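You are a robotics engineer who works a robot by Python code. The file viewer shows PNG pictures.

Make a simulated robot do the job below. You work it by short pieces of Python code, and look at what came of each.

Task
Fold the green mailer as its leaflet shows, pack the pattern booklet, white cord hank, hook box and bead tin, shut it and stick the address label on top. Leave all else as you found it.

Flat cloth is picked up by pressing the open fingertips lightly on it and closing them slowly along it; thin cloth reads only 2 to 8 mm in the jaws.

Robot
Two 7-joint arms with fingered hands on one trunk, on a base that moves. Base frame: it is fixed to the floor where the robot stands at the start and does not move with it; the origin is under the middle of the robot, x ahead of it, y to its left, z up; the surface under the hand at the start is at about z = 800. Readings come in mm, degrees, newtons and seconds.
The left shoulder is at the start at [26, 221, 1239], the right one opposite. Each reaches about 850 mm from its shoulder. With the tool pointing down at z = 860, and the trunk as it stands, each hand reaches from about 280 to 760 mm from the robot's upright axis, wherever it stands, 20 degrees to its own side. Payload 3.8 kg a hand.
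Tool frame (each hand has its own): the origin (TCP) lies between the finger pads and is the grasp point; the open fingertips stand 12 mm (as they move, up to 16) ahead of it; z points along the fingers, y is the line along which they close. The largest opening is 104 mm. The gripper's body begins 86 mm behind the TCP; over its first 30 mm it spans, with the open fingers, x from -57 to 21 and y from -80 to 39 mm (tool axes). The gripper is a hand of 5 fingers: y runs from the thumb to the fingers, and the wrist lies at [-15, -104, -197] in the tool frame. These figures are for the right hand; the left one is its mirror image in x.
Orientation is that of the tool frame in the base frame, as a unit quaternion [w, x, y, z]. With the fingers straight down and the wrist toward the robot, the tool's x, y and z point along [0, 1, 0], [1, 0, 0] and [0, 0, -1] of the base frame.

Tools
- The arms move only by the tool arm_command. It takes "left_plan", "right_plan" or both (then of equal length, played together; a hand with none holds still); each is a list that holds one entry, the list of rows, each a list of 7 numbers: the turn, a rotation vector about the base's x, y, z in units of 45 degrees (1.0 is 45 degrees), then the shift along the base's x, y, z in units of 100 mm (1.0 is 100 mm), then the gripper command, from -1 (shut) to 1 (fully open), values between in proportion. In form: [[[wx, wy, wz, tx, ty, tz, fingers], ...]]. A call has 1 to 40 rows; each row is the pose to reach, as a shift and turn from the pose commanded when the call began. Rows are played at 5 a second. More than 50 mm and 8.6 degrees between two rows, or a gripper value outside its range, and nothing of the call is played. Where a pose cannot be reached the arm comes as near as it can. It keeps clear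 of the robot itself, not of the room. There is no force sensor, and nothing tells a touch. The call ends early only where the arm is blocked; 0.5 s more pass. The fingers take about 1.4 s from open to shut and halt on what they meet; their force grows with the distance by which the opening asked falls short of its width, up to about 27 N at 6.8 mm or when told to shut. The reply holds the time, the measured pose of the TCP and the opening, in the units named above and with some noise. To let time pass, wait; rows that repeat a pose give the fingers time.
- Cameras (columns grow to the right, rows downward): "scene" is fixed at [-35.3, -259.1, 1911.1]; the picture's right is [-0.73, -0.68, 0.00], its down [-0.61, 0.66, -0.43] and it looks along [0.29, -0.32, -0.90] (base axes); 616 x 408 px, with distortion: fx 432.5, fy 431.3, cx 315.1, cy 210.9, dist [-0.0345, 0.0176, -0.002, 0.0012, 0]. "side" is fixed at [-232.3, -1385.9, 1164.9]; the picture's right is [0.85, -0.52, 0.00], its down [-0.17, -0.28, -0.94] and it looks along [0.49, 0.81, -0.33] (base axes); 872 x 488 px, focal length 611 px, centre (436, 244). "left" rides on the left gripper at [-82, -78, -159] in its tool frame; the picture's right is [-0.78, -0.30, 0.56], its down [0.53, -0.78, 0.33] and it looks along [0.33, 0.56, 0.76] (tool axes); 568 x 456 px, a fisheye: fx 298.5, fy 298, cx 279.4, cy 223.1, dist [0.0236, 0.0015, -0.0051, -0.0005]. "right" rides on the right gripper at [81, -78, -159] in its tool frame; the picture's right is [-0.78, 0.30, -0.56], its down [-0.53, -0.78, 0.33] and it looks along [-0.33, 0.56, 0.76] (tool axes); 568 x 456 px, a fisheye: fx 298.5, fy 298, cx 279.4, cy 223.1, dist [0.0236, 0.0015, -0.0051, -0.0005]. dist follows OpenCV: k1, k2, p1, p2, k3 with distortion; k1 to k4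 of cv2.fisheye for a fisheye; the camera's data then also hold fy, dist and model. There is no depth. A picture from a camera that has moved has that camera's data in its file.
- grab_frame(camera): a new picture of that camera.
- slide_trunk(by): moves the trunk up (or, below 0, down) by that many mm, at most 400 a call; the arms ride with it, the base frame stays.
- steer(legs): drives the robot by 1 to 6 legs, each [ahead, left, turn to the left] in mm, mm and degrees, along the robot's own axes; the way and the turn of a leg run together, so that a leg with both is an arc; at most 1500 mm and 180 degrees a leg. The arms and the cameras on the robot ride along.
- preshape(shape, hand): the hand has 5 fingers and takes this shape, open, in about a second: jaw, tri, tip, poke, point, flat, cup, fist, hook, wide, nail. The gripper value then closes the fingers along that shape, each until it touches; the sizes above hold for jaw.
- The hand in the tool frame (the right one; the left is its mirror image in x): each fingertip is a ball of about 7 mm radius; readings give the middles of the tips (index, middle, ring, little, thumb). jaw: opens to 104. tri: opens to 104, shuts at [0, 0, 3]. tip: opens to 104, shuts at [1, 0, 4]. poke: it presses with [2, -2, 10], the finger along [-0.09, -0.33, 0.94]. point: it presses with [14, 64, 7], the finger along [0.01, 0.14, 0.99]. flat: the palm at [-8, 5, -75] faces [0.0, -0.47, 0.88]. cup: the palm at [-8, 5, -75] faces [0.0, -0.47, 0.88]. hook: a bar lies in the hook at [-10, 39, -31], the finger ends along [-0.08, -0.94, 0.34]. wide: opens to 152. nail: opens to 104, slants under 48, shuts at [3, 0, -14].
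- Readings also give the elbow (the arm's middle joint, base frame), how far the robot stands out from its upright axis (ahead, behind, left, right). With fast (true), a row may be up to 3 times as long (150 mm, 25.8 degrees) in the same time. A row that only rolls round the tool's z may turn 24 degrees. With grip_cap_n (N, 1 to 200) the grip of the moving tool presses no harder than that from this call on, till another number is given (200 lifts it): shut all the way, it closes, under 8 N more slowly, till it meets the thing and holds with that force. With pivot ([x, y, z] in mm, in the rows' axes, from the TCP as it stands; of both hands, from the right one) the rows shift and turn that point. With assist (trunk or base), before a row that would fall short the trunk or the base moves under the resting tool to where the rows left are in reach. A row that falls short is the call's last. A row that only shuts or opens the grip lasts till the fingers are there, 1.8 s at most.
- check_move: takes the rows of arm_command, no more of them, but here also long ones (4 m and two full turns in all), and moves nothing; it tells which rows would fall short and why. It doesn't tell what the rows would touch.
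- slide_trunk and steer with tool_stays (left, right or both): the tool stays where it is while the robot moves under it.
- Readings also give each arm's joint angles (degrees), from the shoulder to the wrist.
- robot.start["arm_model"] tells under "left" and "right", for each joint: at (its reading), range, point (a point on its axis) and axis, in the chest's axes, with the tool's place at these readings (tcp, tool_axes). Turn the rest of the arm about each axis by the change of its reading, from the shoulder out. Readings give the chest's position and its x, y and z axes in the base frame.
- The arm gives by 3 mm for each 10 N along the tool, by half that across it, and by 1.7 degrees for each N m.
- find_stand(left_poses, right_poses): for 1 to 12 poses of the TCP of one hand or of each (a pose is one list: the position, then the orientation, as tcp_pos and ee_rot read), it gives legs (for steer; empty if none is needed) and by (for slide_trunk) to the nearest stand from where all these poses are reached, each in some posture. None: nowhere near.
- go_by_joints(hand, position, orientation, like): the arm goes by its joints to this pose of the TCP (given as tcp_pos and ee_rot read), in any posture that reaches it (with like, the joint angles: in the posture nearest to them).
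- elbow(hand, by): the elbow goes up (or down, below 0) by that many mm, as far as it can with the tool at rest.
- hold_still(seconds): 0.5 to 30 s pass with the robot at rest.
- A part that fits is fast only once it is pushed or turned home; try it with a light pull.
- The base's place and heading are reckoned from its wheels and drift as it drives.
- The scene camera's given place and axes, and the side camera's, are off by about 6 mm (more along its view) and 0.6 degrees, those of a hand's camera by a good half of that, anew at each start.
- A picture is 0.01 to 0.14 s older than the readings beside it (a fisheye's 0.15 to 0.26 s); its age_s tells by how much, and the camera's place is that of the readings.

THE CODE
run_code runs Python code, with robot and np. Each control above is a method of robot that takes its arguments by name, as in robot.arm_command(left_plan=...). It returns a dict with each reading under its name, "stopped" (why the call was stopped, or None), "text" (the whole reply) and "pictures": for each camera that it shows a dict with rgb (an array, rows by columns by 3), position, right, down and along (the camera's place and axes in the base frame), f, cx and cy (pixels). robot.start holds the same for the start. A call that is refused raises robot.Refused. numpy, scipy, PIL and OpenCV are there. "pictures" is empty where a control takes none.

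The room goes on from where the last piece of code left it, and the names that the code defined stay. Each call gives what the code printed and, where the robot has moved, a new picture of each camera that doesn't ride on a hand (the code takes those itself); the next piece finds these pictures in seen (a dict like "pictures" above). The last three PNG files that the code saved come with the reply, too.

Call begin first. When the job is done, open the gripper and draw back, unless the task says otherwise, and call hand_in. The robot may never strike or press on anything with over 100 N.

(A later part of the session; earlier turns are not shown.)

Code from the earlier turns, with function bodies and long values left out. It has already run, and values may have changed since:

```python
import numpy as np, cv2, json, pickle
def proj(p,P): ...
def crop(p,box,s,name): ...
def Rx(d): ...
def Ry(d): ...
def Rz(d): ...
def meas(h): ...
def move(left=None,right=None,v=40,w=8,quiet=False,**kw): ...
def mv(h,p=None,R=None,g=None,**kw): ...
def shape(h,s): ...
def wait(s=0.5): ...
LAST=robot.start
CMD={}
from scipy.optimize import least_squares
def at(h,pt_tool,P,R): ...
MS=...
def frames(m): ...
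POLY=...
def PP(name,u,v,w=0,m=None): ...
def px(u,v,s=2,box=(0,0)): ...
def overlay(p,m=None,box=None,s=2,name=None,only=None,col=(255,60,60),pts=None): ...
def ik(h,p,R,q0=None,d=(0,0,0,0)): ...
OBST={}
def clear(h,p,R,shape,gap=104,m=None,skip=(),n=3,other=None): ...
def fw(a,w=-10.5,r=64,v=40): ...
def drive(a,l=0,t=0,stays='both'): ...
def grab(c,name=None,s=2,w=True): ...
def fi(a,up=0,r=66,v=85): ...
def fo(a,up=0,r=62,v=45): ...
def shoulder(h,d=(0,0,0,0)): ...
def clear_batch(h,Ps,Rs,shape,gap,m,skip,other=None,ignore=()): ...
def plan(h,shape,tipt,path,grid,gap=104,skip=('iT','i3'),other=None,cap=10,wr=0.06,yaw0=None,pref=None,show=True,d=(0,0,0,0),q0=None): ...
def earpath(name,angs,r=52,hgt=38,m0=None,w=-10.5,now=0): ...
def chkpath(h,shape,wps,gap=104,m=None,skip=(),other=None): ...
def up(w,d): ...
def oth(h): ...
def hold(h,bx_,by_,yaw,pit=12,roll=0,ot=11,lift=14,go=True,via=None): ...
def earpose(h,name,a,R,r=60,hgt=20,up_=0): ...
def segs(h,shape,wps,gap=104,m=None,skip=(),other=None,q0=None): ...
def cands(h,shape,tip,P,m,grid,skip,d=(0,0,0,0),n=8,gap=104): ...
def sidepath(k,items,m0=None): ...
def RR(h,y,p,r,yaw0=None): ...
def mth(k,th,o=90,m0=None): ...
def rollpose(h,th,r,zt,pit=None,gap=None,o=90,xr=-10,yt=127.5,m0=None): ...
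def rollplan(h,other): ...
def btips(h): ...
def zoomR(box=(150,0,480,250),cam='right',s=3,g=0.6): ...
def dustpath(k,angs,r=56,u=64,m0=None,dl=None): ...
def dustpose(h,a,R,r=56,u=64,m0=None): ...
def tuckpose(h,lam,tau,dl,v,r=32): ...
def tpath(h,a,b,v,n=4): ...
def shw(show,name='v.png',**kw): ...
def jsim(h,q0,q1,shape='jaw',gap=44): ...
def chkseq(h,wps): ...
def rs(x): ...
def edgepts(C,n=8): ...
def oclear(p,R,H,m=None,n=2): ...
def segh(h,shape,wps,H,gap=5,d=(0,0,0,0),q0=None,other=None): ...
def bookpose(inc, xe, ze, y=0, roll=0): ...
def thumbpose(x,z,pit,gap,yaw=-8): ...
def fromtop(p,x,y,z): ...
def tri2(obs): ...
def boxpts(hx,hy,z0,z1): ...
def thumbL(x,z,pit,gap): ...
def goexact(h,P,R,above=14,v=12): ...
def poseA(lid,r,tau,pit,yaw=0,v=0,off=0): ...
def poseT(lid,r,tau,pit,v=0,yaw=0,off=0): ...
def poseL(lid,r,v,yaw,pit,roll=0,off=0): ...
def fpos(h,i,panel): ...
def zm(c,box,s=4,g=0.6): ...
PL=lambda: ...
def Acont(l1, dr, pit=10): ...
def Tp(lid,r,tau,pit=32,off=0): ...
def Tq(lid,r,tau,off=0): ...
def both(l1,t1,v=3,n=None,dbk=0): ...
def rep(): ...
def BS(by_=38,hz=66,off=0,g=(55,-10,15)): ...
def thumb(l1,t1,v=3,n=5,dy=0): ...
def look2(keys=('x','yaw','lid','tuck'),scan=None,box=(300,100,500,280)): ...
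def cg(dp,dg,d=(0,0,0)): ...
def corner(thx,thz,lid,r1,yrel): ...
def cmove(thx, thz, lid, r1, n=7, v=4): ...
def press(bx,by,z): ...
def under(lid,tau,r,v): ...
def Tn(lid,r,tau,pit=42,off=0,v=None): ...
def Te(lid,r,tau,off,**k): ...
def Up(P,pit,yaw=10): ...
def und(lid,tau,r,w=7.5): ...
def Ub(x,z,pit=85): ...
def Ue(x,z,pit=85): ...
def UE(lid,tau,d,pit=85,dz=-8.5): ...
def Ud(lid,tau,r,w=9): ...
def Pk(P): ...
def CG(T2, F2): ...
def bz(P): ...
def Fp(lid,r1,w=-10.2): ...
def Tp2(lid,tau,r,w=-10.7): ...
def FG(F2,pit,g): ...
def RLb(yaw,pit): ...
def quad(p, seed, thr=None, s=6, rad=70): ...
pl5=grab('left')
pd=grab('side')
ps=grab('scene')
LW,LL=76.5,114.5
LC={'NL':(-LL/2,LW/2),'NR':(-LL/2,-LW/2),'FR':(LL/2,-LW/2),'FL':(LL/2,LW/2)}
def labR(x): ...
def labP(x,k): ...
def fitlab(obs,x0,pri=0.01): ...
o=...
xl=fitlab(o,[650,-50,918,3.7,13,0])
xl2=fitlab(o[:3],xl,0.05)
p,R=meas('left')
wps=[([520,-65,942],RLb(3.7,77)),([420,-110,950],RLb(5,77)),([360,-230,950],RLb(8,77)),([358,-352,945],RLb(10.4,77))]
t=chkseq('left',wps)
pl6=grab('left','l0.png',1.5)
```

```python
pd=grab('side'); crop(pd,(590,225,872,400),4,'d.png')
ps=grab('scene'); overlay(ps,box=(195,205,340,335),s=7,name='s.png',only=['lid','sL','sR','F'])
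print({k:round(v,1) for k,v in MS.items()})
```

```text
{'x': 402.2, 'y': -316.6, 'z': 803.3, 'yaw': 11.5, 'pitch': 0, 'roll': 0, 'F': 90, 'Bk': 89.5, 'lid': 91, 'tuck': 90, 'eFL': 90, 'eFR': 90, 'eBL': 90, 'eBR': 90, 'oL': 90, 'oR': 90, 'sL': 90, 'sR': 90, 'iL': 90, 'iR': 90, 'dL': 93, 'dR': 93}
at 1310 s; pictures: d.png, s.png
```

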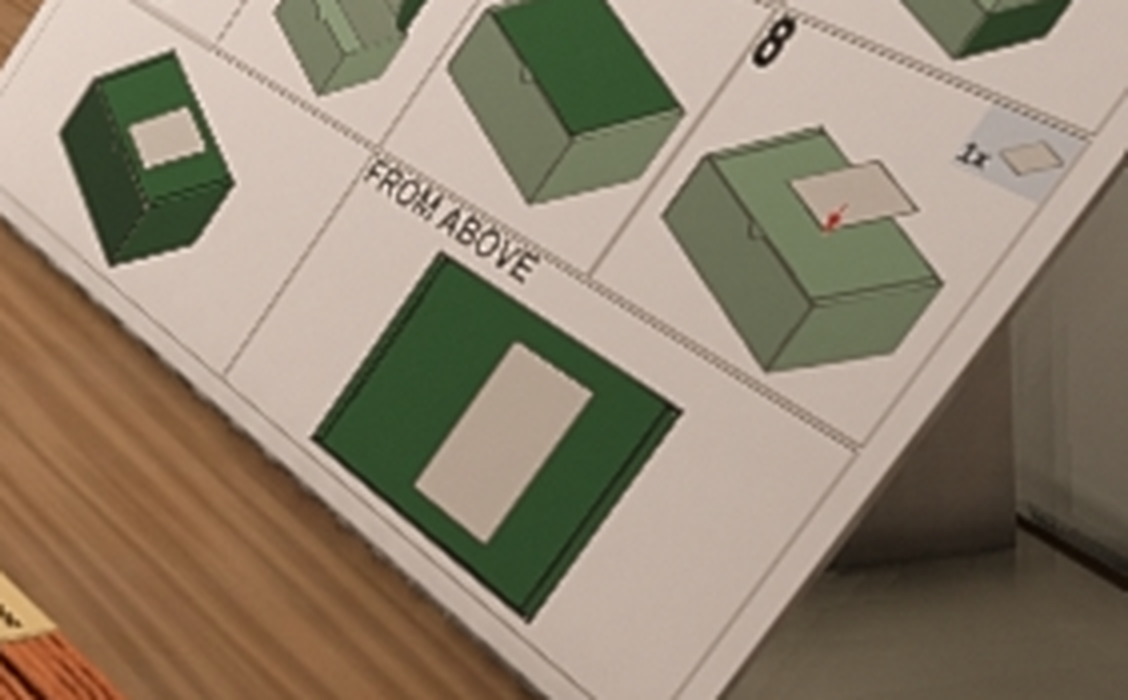

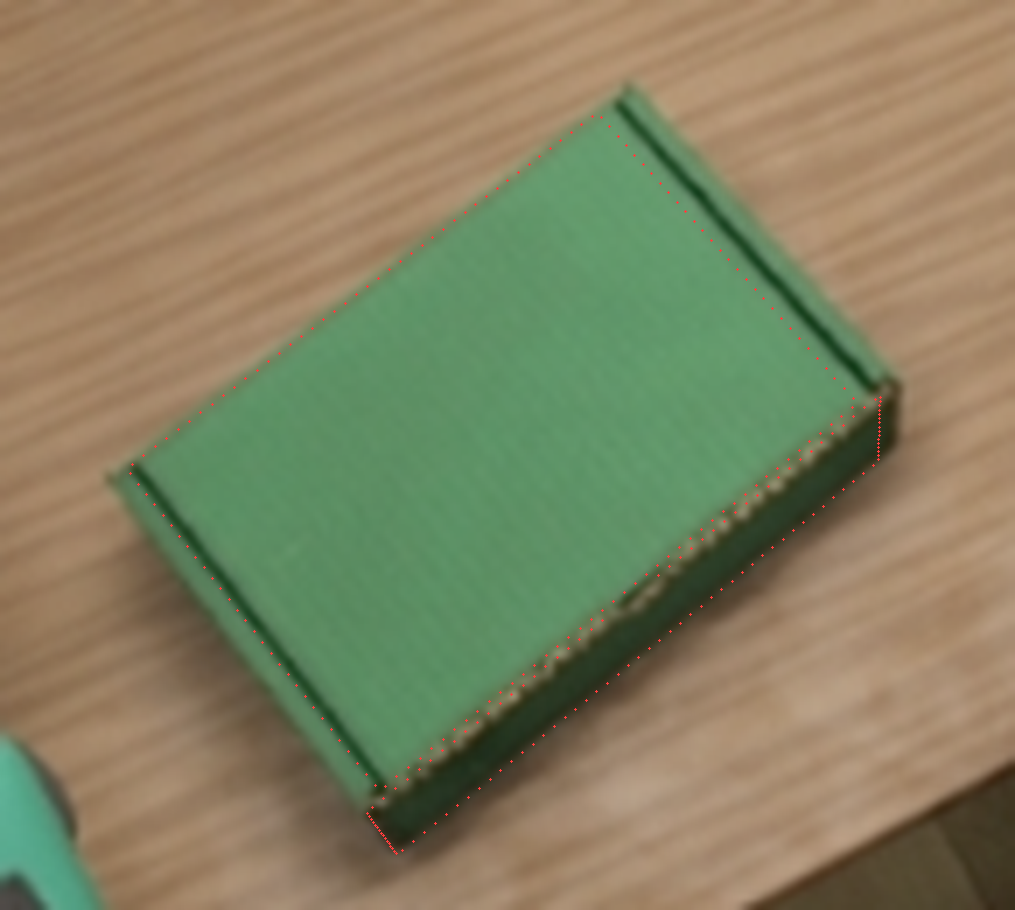

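```python
def backz(p,uv,z):
    s=least_squares(lambda X:proj(p,np.array([[X[0],X[1],z]]))[0]-uv,[400,-320.]); return np.r_[s.x,z]
def tobox(P,m=None):
    R,p=frames(m or MS)['base']; return (np.array(P)-p)@R
for n,(u,v) in dict(BL=(106,477),BR=(632,83),FR=(904,385),FL=(366,816),slBL=(134,466),slBR=(617,102),slFR=(872,386),slFL=(382,788),notch=(632,603)).items():
    print(n,tobox(backz(ps,px(u,v,7,(195,205)),883)).round(1))
pr=grab('right','r.png',2)
overlay(pr,s=2,name='r.png',only=['lid','F','oR'])
overlay(pd,box=(340,160,490,270),s=7,name='d.png',only=['lid','F','oR'])
print(list(POLY))
```

```text
BL [ 77.6 114.4  79.7]
BR [  76.6 -123.8   79.7]
FR [ -79.5 -123.    79.7]
FL [-77.6 115.6  79.7]
slBL [ 74.5 104.5  79.7]
slBR [  74.1 -114.6   79.7]
slFR [ -72.3 -114.    79.7]
slFL [-73.6 105.8  79.7]
notch [-78.5   1.1  79.7]
['base', 'F', 'Bk', 'lid', 'tuck', 'eFL', 'eFR', 'eBL', 'eBR', 'dL', 'dR', 'oL', 'sL', 'iL', 'oR', 'sR', 'iR']
at 1310 s; pictures: scene, side, r.png, d.png
```

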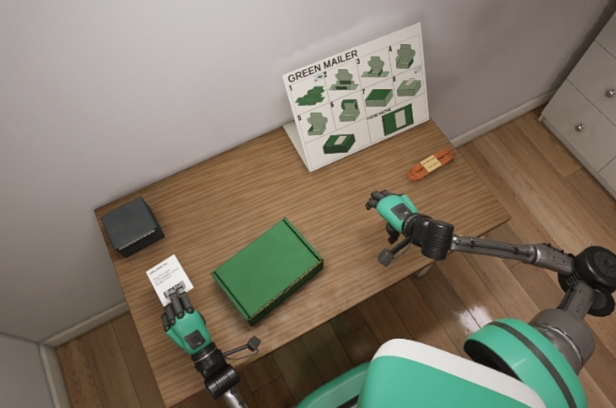

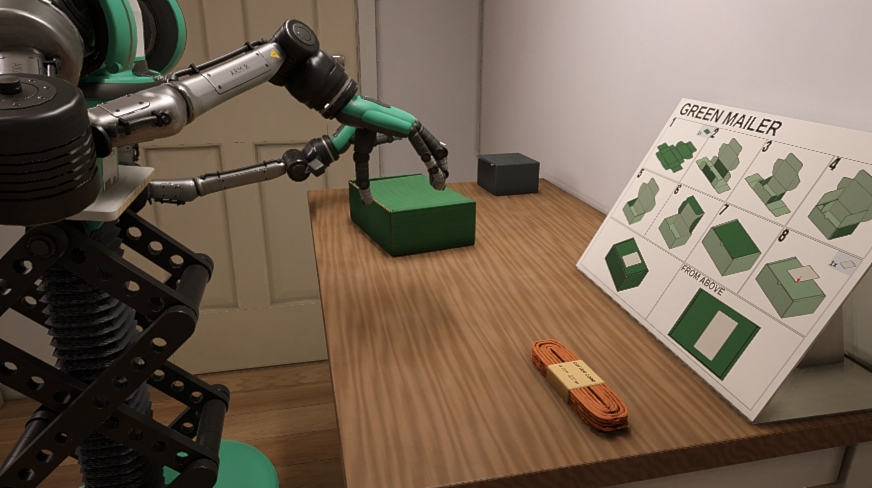

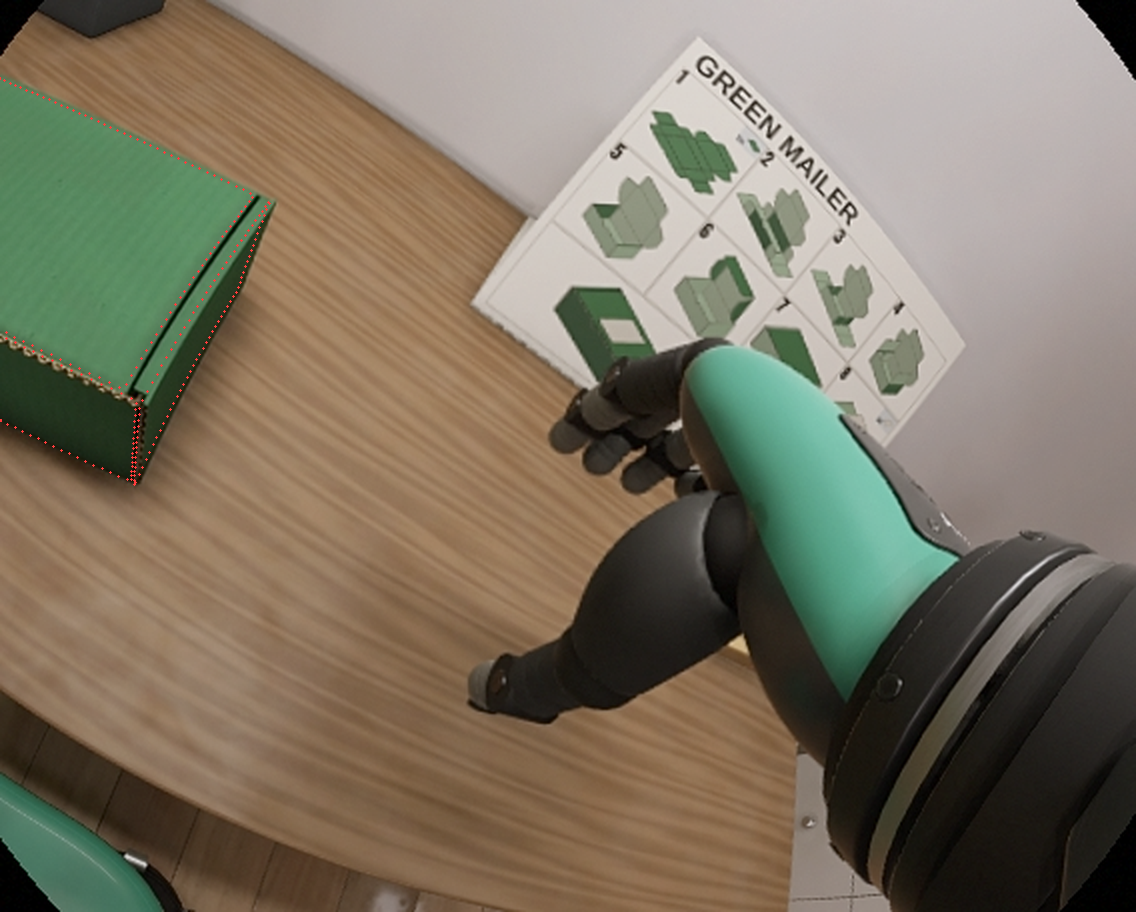

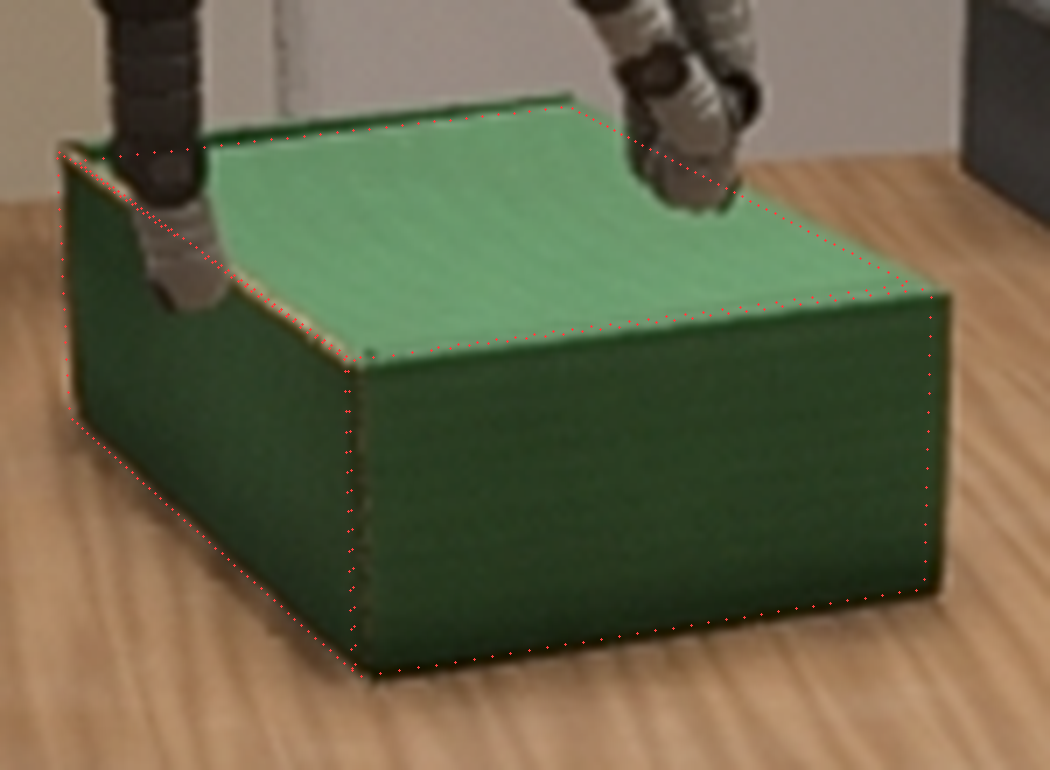

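```python
MS['x'],MS['y']=[float(v) for v in PP('base',0,-2,0)[:2]]
OBST.pop('label',None)
LT=np.array([3.8,2.4,44.]); FE=np.array([4.9,1.6,101.3])  # label centre, far-edge middle in left tool frame
RLd=RLb(MS['yaw']-1.1,74)
PF=PP('base',56.7,-20.5,78)
pL=at('left',FE,PF,RLd); print(pL.round(1),tobox(pL).round(1),clear('left',pL,RLd,'jaw',0),clear('left',pL,RLd,'jaw',14))
PT=np.array([14,63,0.])
for yw,pt in ((50,0),(60,0),(70,0),(60,10),(70,10),(80,10),(60,20)):
    Rr=RR('right',yw,pt,0); pr_=at('right',PT,PP('base',48,-20.5,88),Rr); q,e,pts=ik('right',pr_,Rr)
    print(yw,pt,q.round(),round(e,1),clear('right',pr_,Rr,'point',skip=('iT','i3'),other=('left',pL,RLd,'jaw',14),n=3))
wps=[([360,-230,950],RLb(8,76)),(pL+[0,0,32],RLd)]
t=chkseq('left',wps+[(pL,RLd),(pL+Rz(11.5)@[-35,0,0],RLd)]); print(t)
if t.startswith('every row'):
    for w_ in wps:
        if not move(left=[w_],v=14,w=2): break
pl6=grab('left','l0.png',1.5); print(LAST['left_fingertips'])
```

```text
[ 366.9 -349.8  907.7] [-41.2 -23.5 104.4] [(6.9, 'F', 't2'), (8.9, 'lid', 't2'), (8.9, 'tuck', 't2')] [(4.1, 'F', 't2'), (4.8, 'lid', 'tT'), (4.8, 'tuck', 't2')]
50 0 [ 61.  27. -54.  88.  66. -69. -15.] 0.0 [(19.2, 'lid', 'i2'), (31.9, 'Bk', 'i2'), (38.0, 'o:iT', 't2')]
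60 0 [ 62.  22. -50.  80.  71. -73. -31.] 0.0 [(19.2, 'lid', 'i2'), (31.5, 'Bk', 'i2'), (41.4, 'dR', 'r2')]
70 0 [ 66.  20. -52.  70.  79. -76. -45.] 0.0 [(19.2, 'lid', 'i2'), (31.1, 'Bk', 'i2'), (41.7, 'dR', 'r2')]
60 10 [ 55.  26. -46.  83.  76. -65. -37.] 0.0 [(18.4, 'lid', 'i2'), (29.1, 'iR', 'r2'), (29.2, 'dR', 'r2')]
70 10 [ 59.  21. -45.  72.  83. -71. -52.] 0.0 [(18.4, 'lid', 'i2'), (29.3, 'dR', 'r2'), (29.5, 'iR', 'r2')]
80 10 [ 65.  15. -45.  58.  87. -79. -67.] 0.0 [(18.3, 'lid', 't2'), (28.3, 'Bk', 'r2'), (28.9, 'dR', 't2')]
60 20 [ 49.  27. -42.  84.  84. -57. -46.] 0.0 [(8.0, 'lid', 't2'), (16.5, 'dR', 'r2'), (16.5, 'iR', 'r2')]
every row is in reach
left fingertips at the last pose, as now bent (base frame): [[213.0, -449.0, 913.0], [214.0, -433.0, 914.0], [149.0, -407.0, 923.0], [145.0, -394.0, 922.0], [211.0, -439.0, 903.0]]
left p [ 361.9 -227.8  950.5] err [1.9 2.2 0.5] ang 0.2 gap 0.1 tri q [-16, 13, -22, 123, 63, 36, -69] elb [-153.  -98.  889.]
right p [ 340.1 -600.1  957.8] err [ 0.1 -0.1 -2.2] ang 0.1 gap 81.8 jaw q [32, 71, -29, 139, 38, -75, 58] elb [ 1.000e+00 -8.640e+02  1.075e+03]
left p [ 369.  -348.4  941.6] err [2.2 1.4 1.9] ang 0.3 gap 0.1 tri q [2, 9, -47, 109, 74, 58, -88] elb [ -68. -131.  872.]
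right p [ 339.9 -600.6  957.8] err [-0.1 -0.6 -2.2] ang 0.1 gap 81.8 jaw q [32, 71, -29, 139, 38, -75, 58] elb [   0. -865. 1075.]
[[-8.2, 6.1, 4.4], [7.8, 6.1, 3.4], [24.7, -3.6, -64.6], [37.1, -5.8, -71.4], [1.3, -4.5, 2.9]]
at 1317 s; pictures: scene, side, l0.png
```

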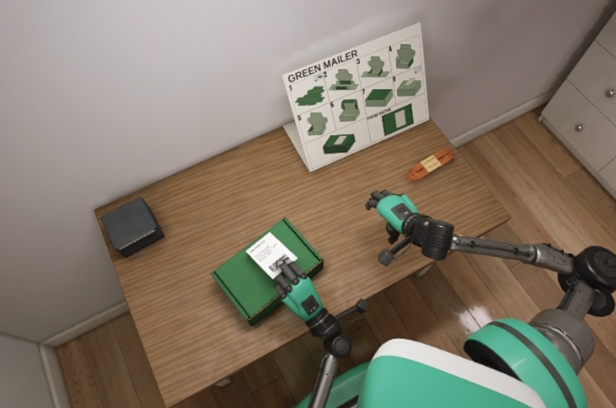

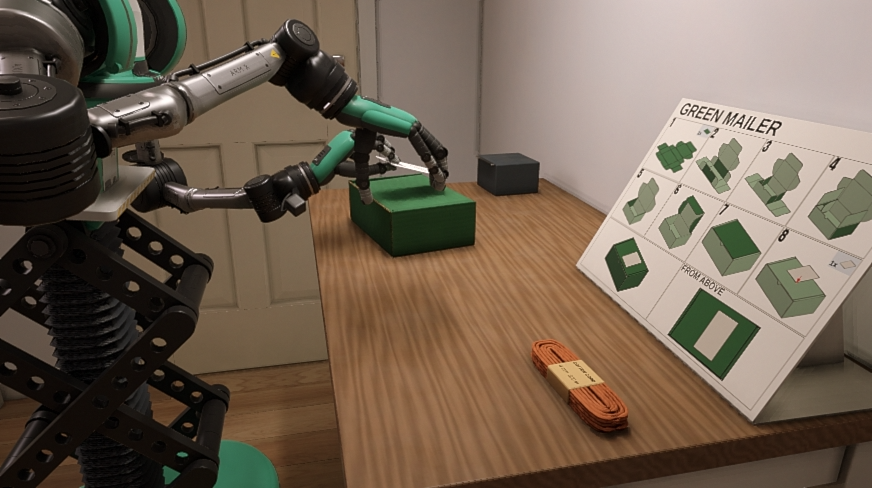

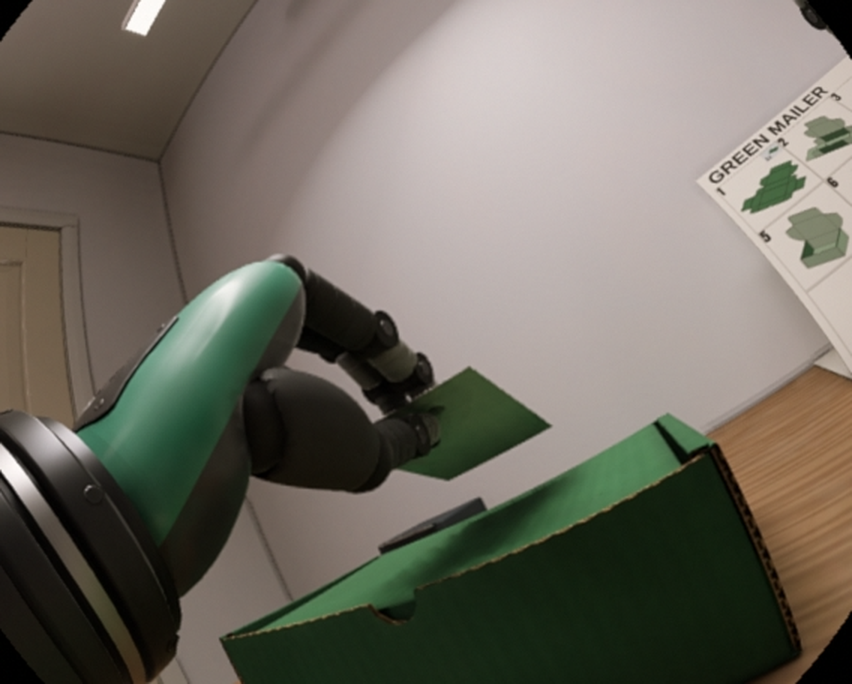

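```python
shape('right','point')
Rr=RR('right',55,3,0)
pr_=at('right',PT,PP('base',48,-45,150),Rr)
mid=(np.array([375,-520,985.]),RR('right',30,6,0))
pLm,RLm=meas('left')
for p_,R_ in (mid,(pr_,Rr)): print(p_.round(),clear('right',p_,R_,'point',other=('left',pLm,RLm,'jaw',0),n=3))
t=chkseq('right',[mid,(pr_,Rr)]); print(t)
if t.startswith('every row'): move(right=[mid,(pr_,Rr)],v=25,w=5)
print(LAST['right_fingertips'],btips('right'))
pr=grab('right','r.png',2); ps=grab('scene'); crop(ps,(195,205,340,335),7,'s.png'); pd=grab('side'); crop(pd,(340,120,490,270),6,'d.png')
```

```text
[ 375. -520.  985.] [(106.5, 'oR', 'iT'), (106.6, 'sR', 'iT'), (108.6, 'iR', 'iT')]
[ 446. -416.  950.] [(64.1, 'o:iT', 'tT'), (65.2, 'lid', 'iT'), (70.4, 'Bk', 'iT')]
every row is in reach
right fingertips at the last pose, as now bent (base frame): [[329.0, -476.0, 953.0], [297.0, -548.0, 1000.0], [306.0, -560.0, 1005.0], [314.0, -569.0, 1009.0], [308.0, -495.0, 976.0]]
left p [ 369.5 -346.5  940.5] err [2.7 3.3 0.8] ang 0.3 gap 0.1 tri q [2, 9, -47, 109, 74, 58, -88] elb [ -69. -130.  869.]
right p [ 446.3 -417.5  948.6] err [ 0.  -1.1 -1.4] ang 0.2 gap 95.8 point q [64, 28, -47, 88, 74, -75, -24] elb [ 166. -717. 1036.]
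[[13.0, 62.7, 0.2], [-9.9, -7.4, -57.3], [-24.5, -10.1, -63.7], [-37.4, -9.5, -67.0], [17.8, 31.4, -27.0]] [[  48.5  -47.   148.3]
 [  25.5 -119.9  202.1]
 [  35.7 -130.7  208.4]
 [  46.5 -137.8  211.7]
 [  25.9  -71.   173.9]]
at 1322 s; pictures: scene, side, r.png, s.png, d.png
```

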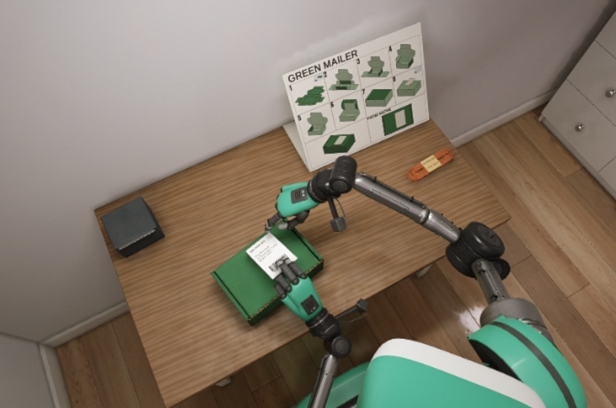

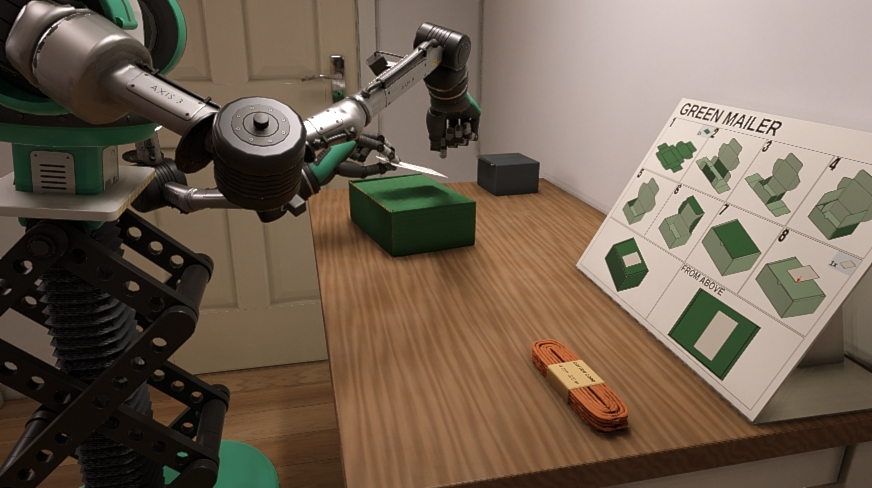

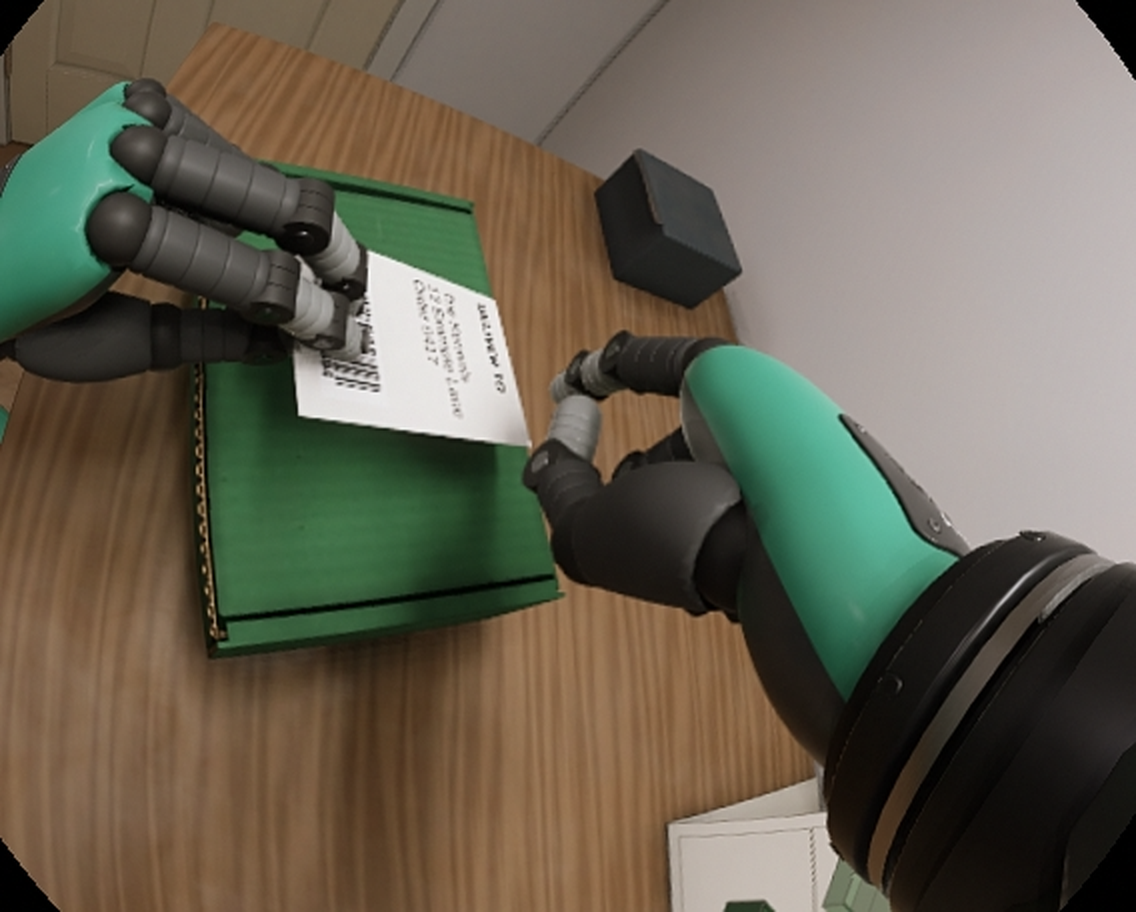

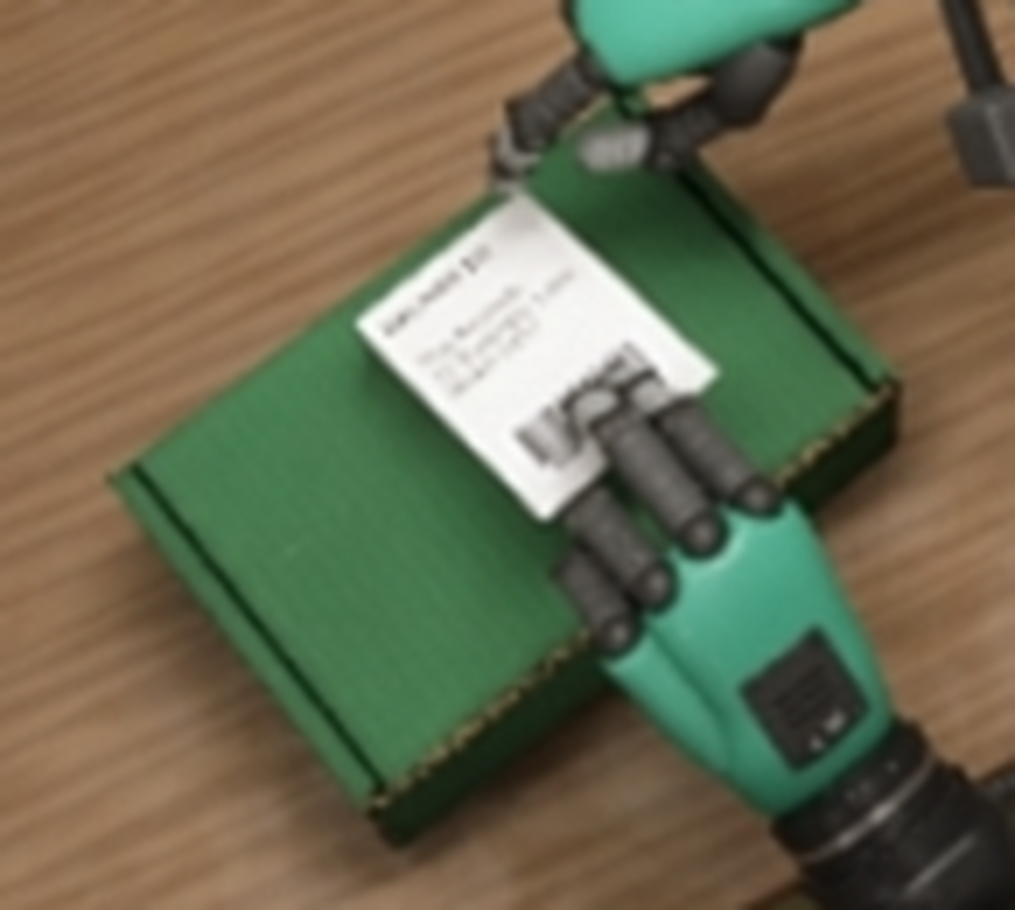

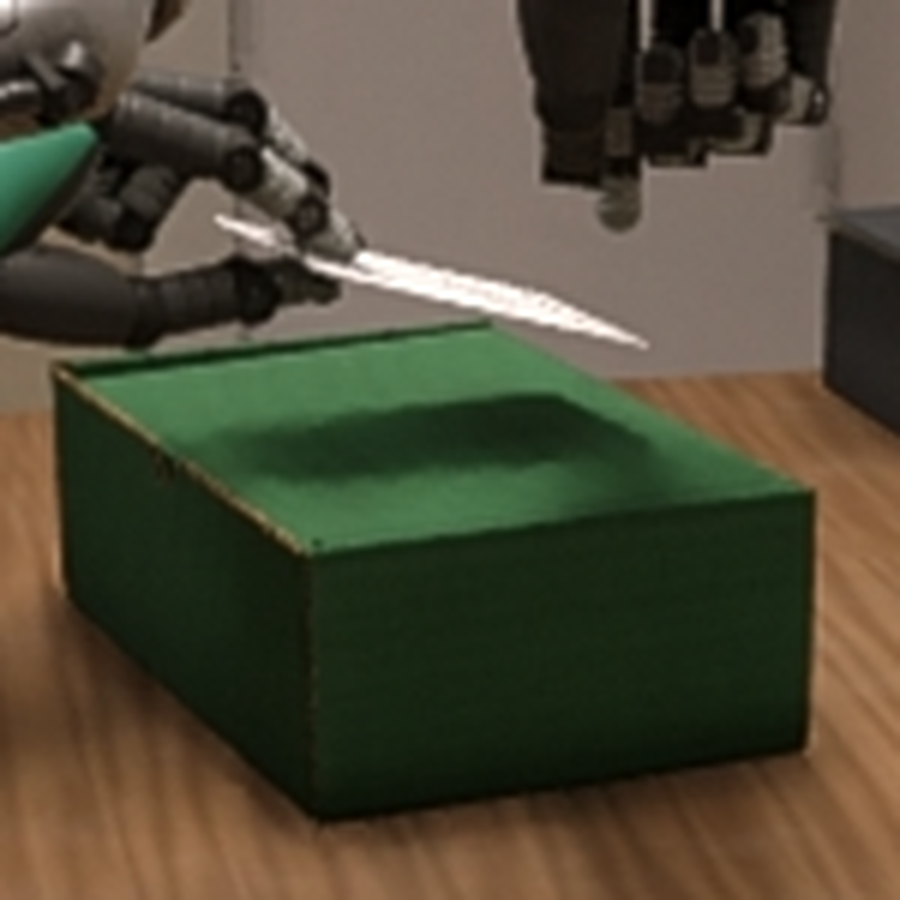

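```python
mv('left',pL+[-2.5,-3,8],RLd,v=6)
pr=grab('right'); ps=grab('scene'); pd=grab('side')
p,R=meas('left'); xl=np.r_[p+R@LT,MS['yaw'],16.8,0.7]
pts=[labP(xl,k) for k in LC]; print([tobox(P).round(1).tolist() for P in pts])
overlay(pr,box=(85,65,305,340),s=4,name='r.png',only=['lid'],pts=pts)
overlay(ps,box=(195,205,340,335),s=7,name='s.png',only=[],pts=pts)
overlay(pd,box=(340,140,490,230),s=7,name='d.png',only=[],pts=pts)
```

```text
left p [ 365.9 -348.9  916.8] err [1.6 3.9 1.1] ang 0.0 gap 0.1 tri q [3, 10, -48, 105, 72, 60, -84] elb [ -70. -126.  872.]
right p [ 446.3 -417.7  948. ] err [ 0.1 -1.3 -2. ] ang 0.4 gap 95.8 point q [64, 28, -47, 88, 74, -75, -24] elb [ 164. -715. 1036.]
[[-53.7, 18.4, 120.7], [-54.0, -58.1, 119.8], [55.7, -58.1, 86.7], [55.9, 18.4, 87.6]]
at 1324 s; pictures: scene, side, r.png, s.png, d.png
```

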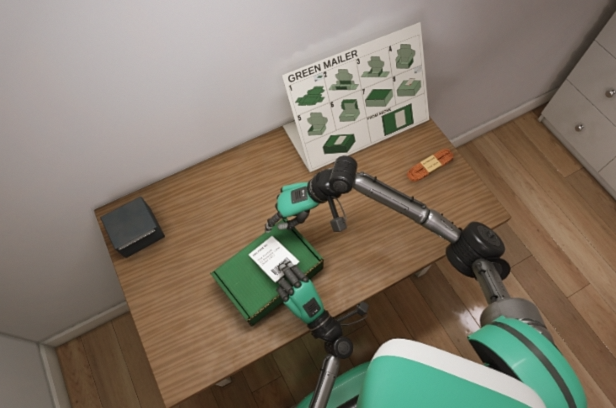

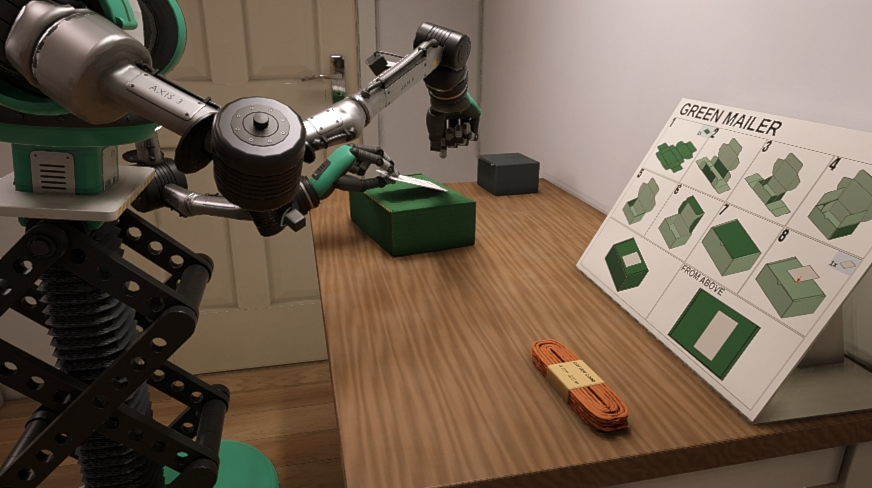

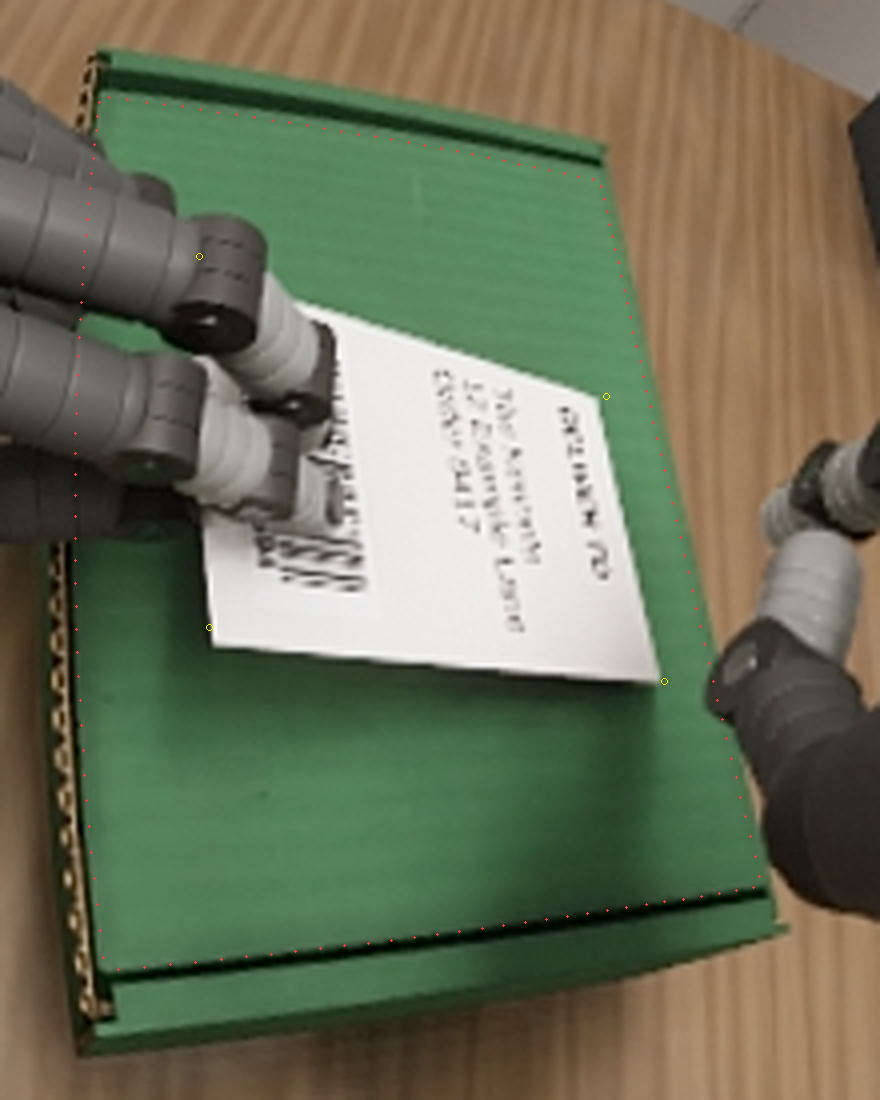

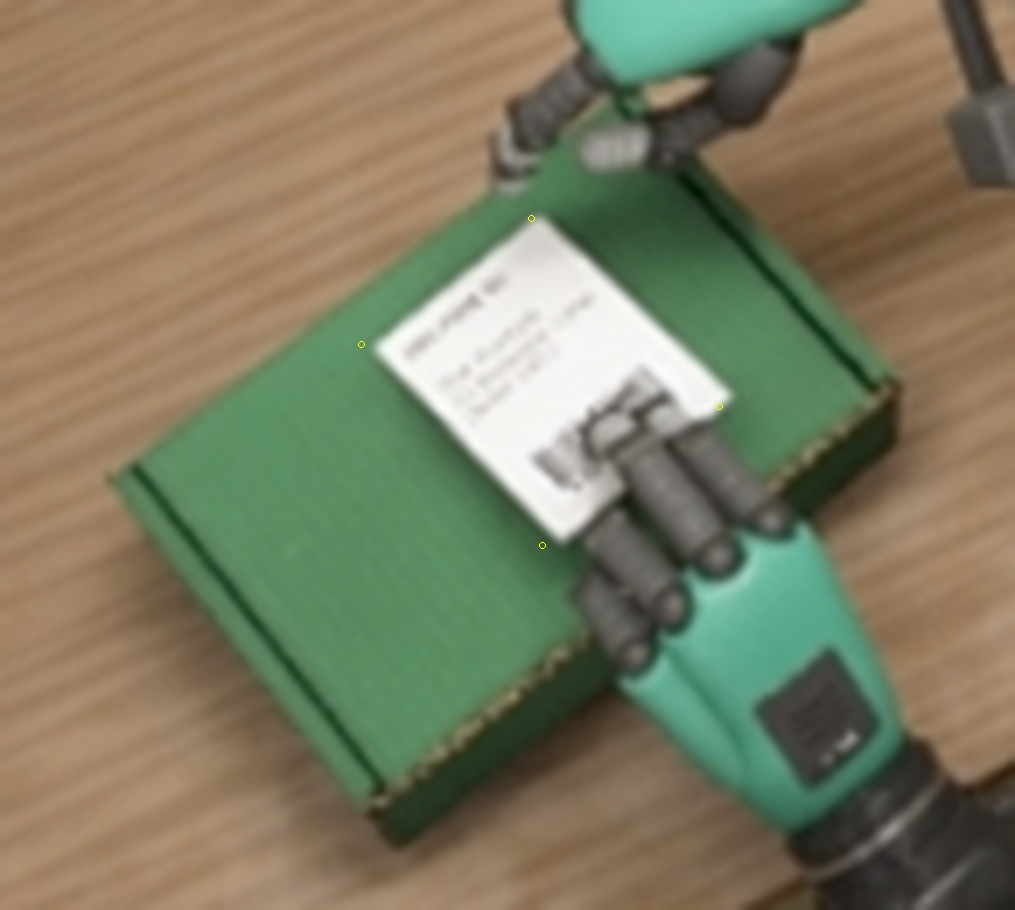

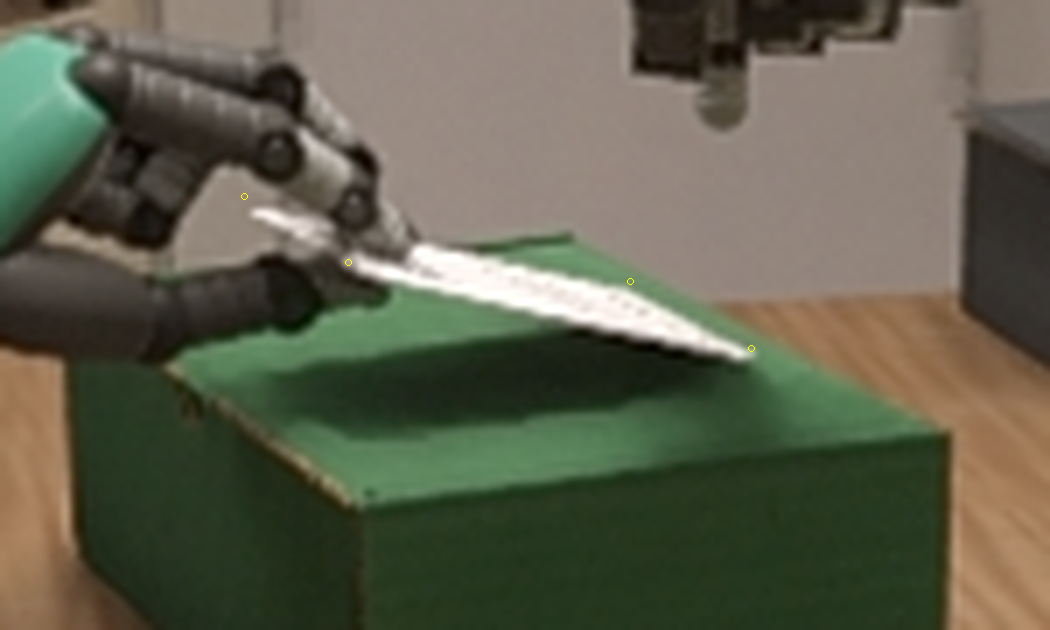

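```python
br=lambda u,v:px(u,v,4,(85,65)); bs=lambda u,v:px(u,v,7,(195,205)); bd=lambda u,v:px(u,v,7,(340,140))
oL=[(pr,'FL',br(598,399),1),(pr,'FR',br(661,686),1),(pr,'NR',br(214,646),1),(ps,'FL',bs(373,347),1),(ps,'FR',bs(540,212),1),(ps,'NR',bs(736,399),1),(ps,'NL',bs(561,544),1),(pd,'FR',bd(757,357),1),(pd,'NL',bd(250,211),1)]
xl=fitlab(oL,xl)
BC={'BL':(77.5,119.5),'BR':(77.5,-119.5),'FR':(-77.5,-119.5),'FL':(-77.5,119.5)}
oB=[(pr,'BL',br(605,146)),(pr,'FL',br(96,48)),(pr,'BR',br(790,929)),(pr,'FR',br(92,1038)),(ps,'BL',bs(106,477)),(ps,'BR',bs(632,83)),(ps,'FR',bs(904,385)),(ps,'FL',bs(366,816)),(pd,'BR',bd(950,434)),(pd,'FR',bd(368,508)),(pd,'BL',bd(572,234))]
s=least_squares(lambda x:np.concatenate([proj(p,(x[:3]+Rz(x[3])@[BC[k][0]*x[4],BC[k][1]*x[5],0])[None])[0]-uv for p,k,uv in oB]),[402,-319,885,11.5,1,1.]); xb=s.x; print(xb.round(2),s.fun.round(1))
print({k:((labP(xl,k)-xb[:3])@Rz(xb[3])).round(1).tolist() for k in LC},'dyaw',xl[3]-xb[3])
```

```text
[ 4.072e+02 -3.402e+02  9.057e+02  1.290e+01  1.720e+01  2.000e-01] [-0.2  0.8  0.6  0.3 -0.4  0.7 -0.8  0.2 -1.   0.7 -1.4  0.  -1.  -0.1
 -0.5 -0.5 -1.1 -0.9]
[ 404.57 -318.2   881.42   11.36    1.01    1.  ] [ 0.3  0.7 -0.7  1.  -0.3  1.2  0.6  0.1 -1.5  0.1 -1.4 -0.2 -1.3 -0.3
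 -1.   0.1 -0.2 -0.8 -1.8 -0.9 -1.1 -0.5]
{'NL': [-57.4, 14.7, 41.3], 'NR': [-55.5, -61.8, 41.1], 'FR': [53.9, -58.9, 7.3], 'FL': [52.0, 17.6, 7.5]} dyaw 1.4927388929047503
at 1324 s; pictures: none, as the robot has not moved
```

```python
p,R=CMD['left']; Pf=p+R@FE+Rz(11.4)@[3.3,0,0]
RLd=Rz(-1.3)@R
move(left=[(at('left',FE,Pf+[0,0,-3],RLd),RLd),(at('left',FE,Pf+[0,0,-9],RLd),RLd)],v=3)
pr=grab('right'); ps=grab('scene'); pd=grab('side'); pl=grab('left')
crop(pr,(85,65,305,340),4,'r.png'); crop(pd,(340,140,490,230),7,'d.png'); crop(pl,(200,200,440,380),4,'l.png'); print(btips('left'))
```

```text
left p [ 369.8 -347.8  909.2] err [2.6 2.2 2.5] ang 0.2 gap 0.1 tri q [3, 11, -47, 104, 72, 59, -81] elb [ -68. -121.  872.]
right p [ 446.2 -417.8  948. ] err [-0.  -1.4 -2. ] ang 0.4 gap 95.8 point q [64, 28, -47, 88, 74, -75, -24] elb [ 164. -715. 1036.]
[[ -32.4  -30.7  110.6]
 [ -32.6  -14.6  110.9]
 [ -99.9    5.1  120.6]
 [-106.5   17.8  120.4]
 [ -36.4  -21.   100.9]]
at 1326 s; pictures: scene, side, r.png, d.png, l.png
```

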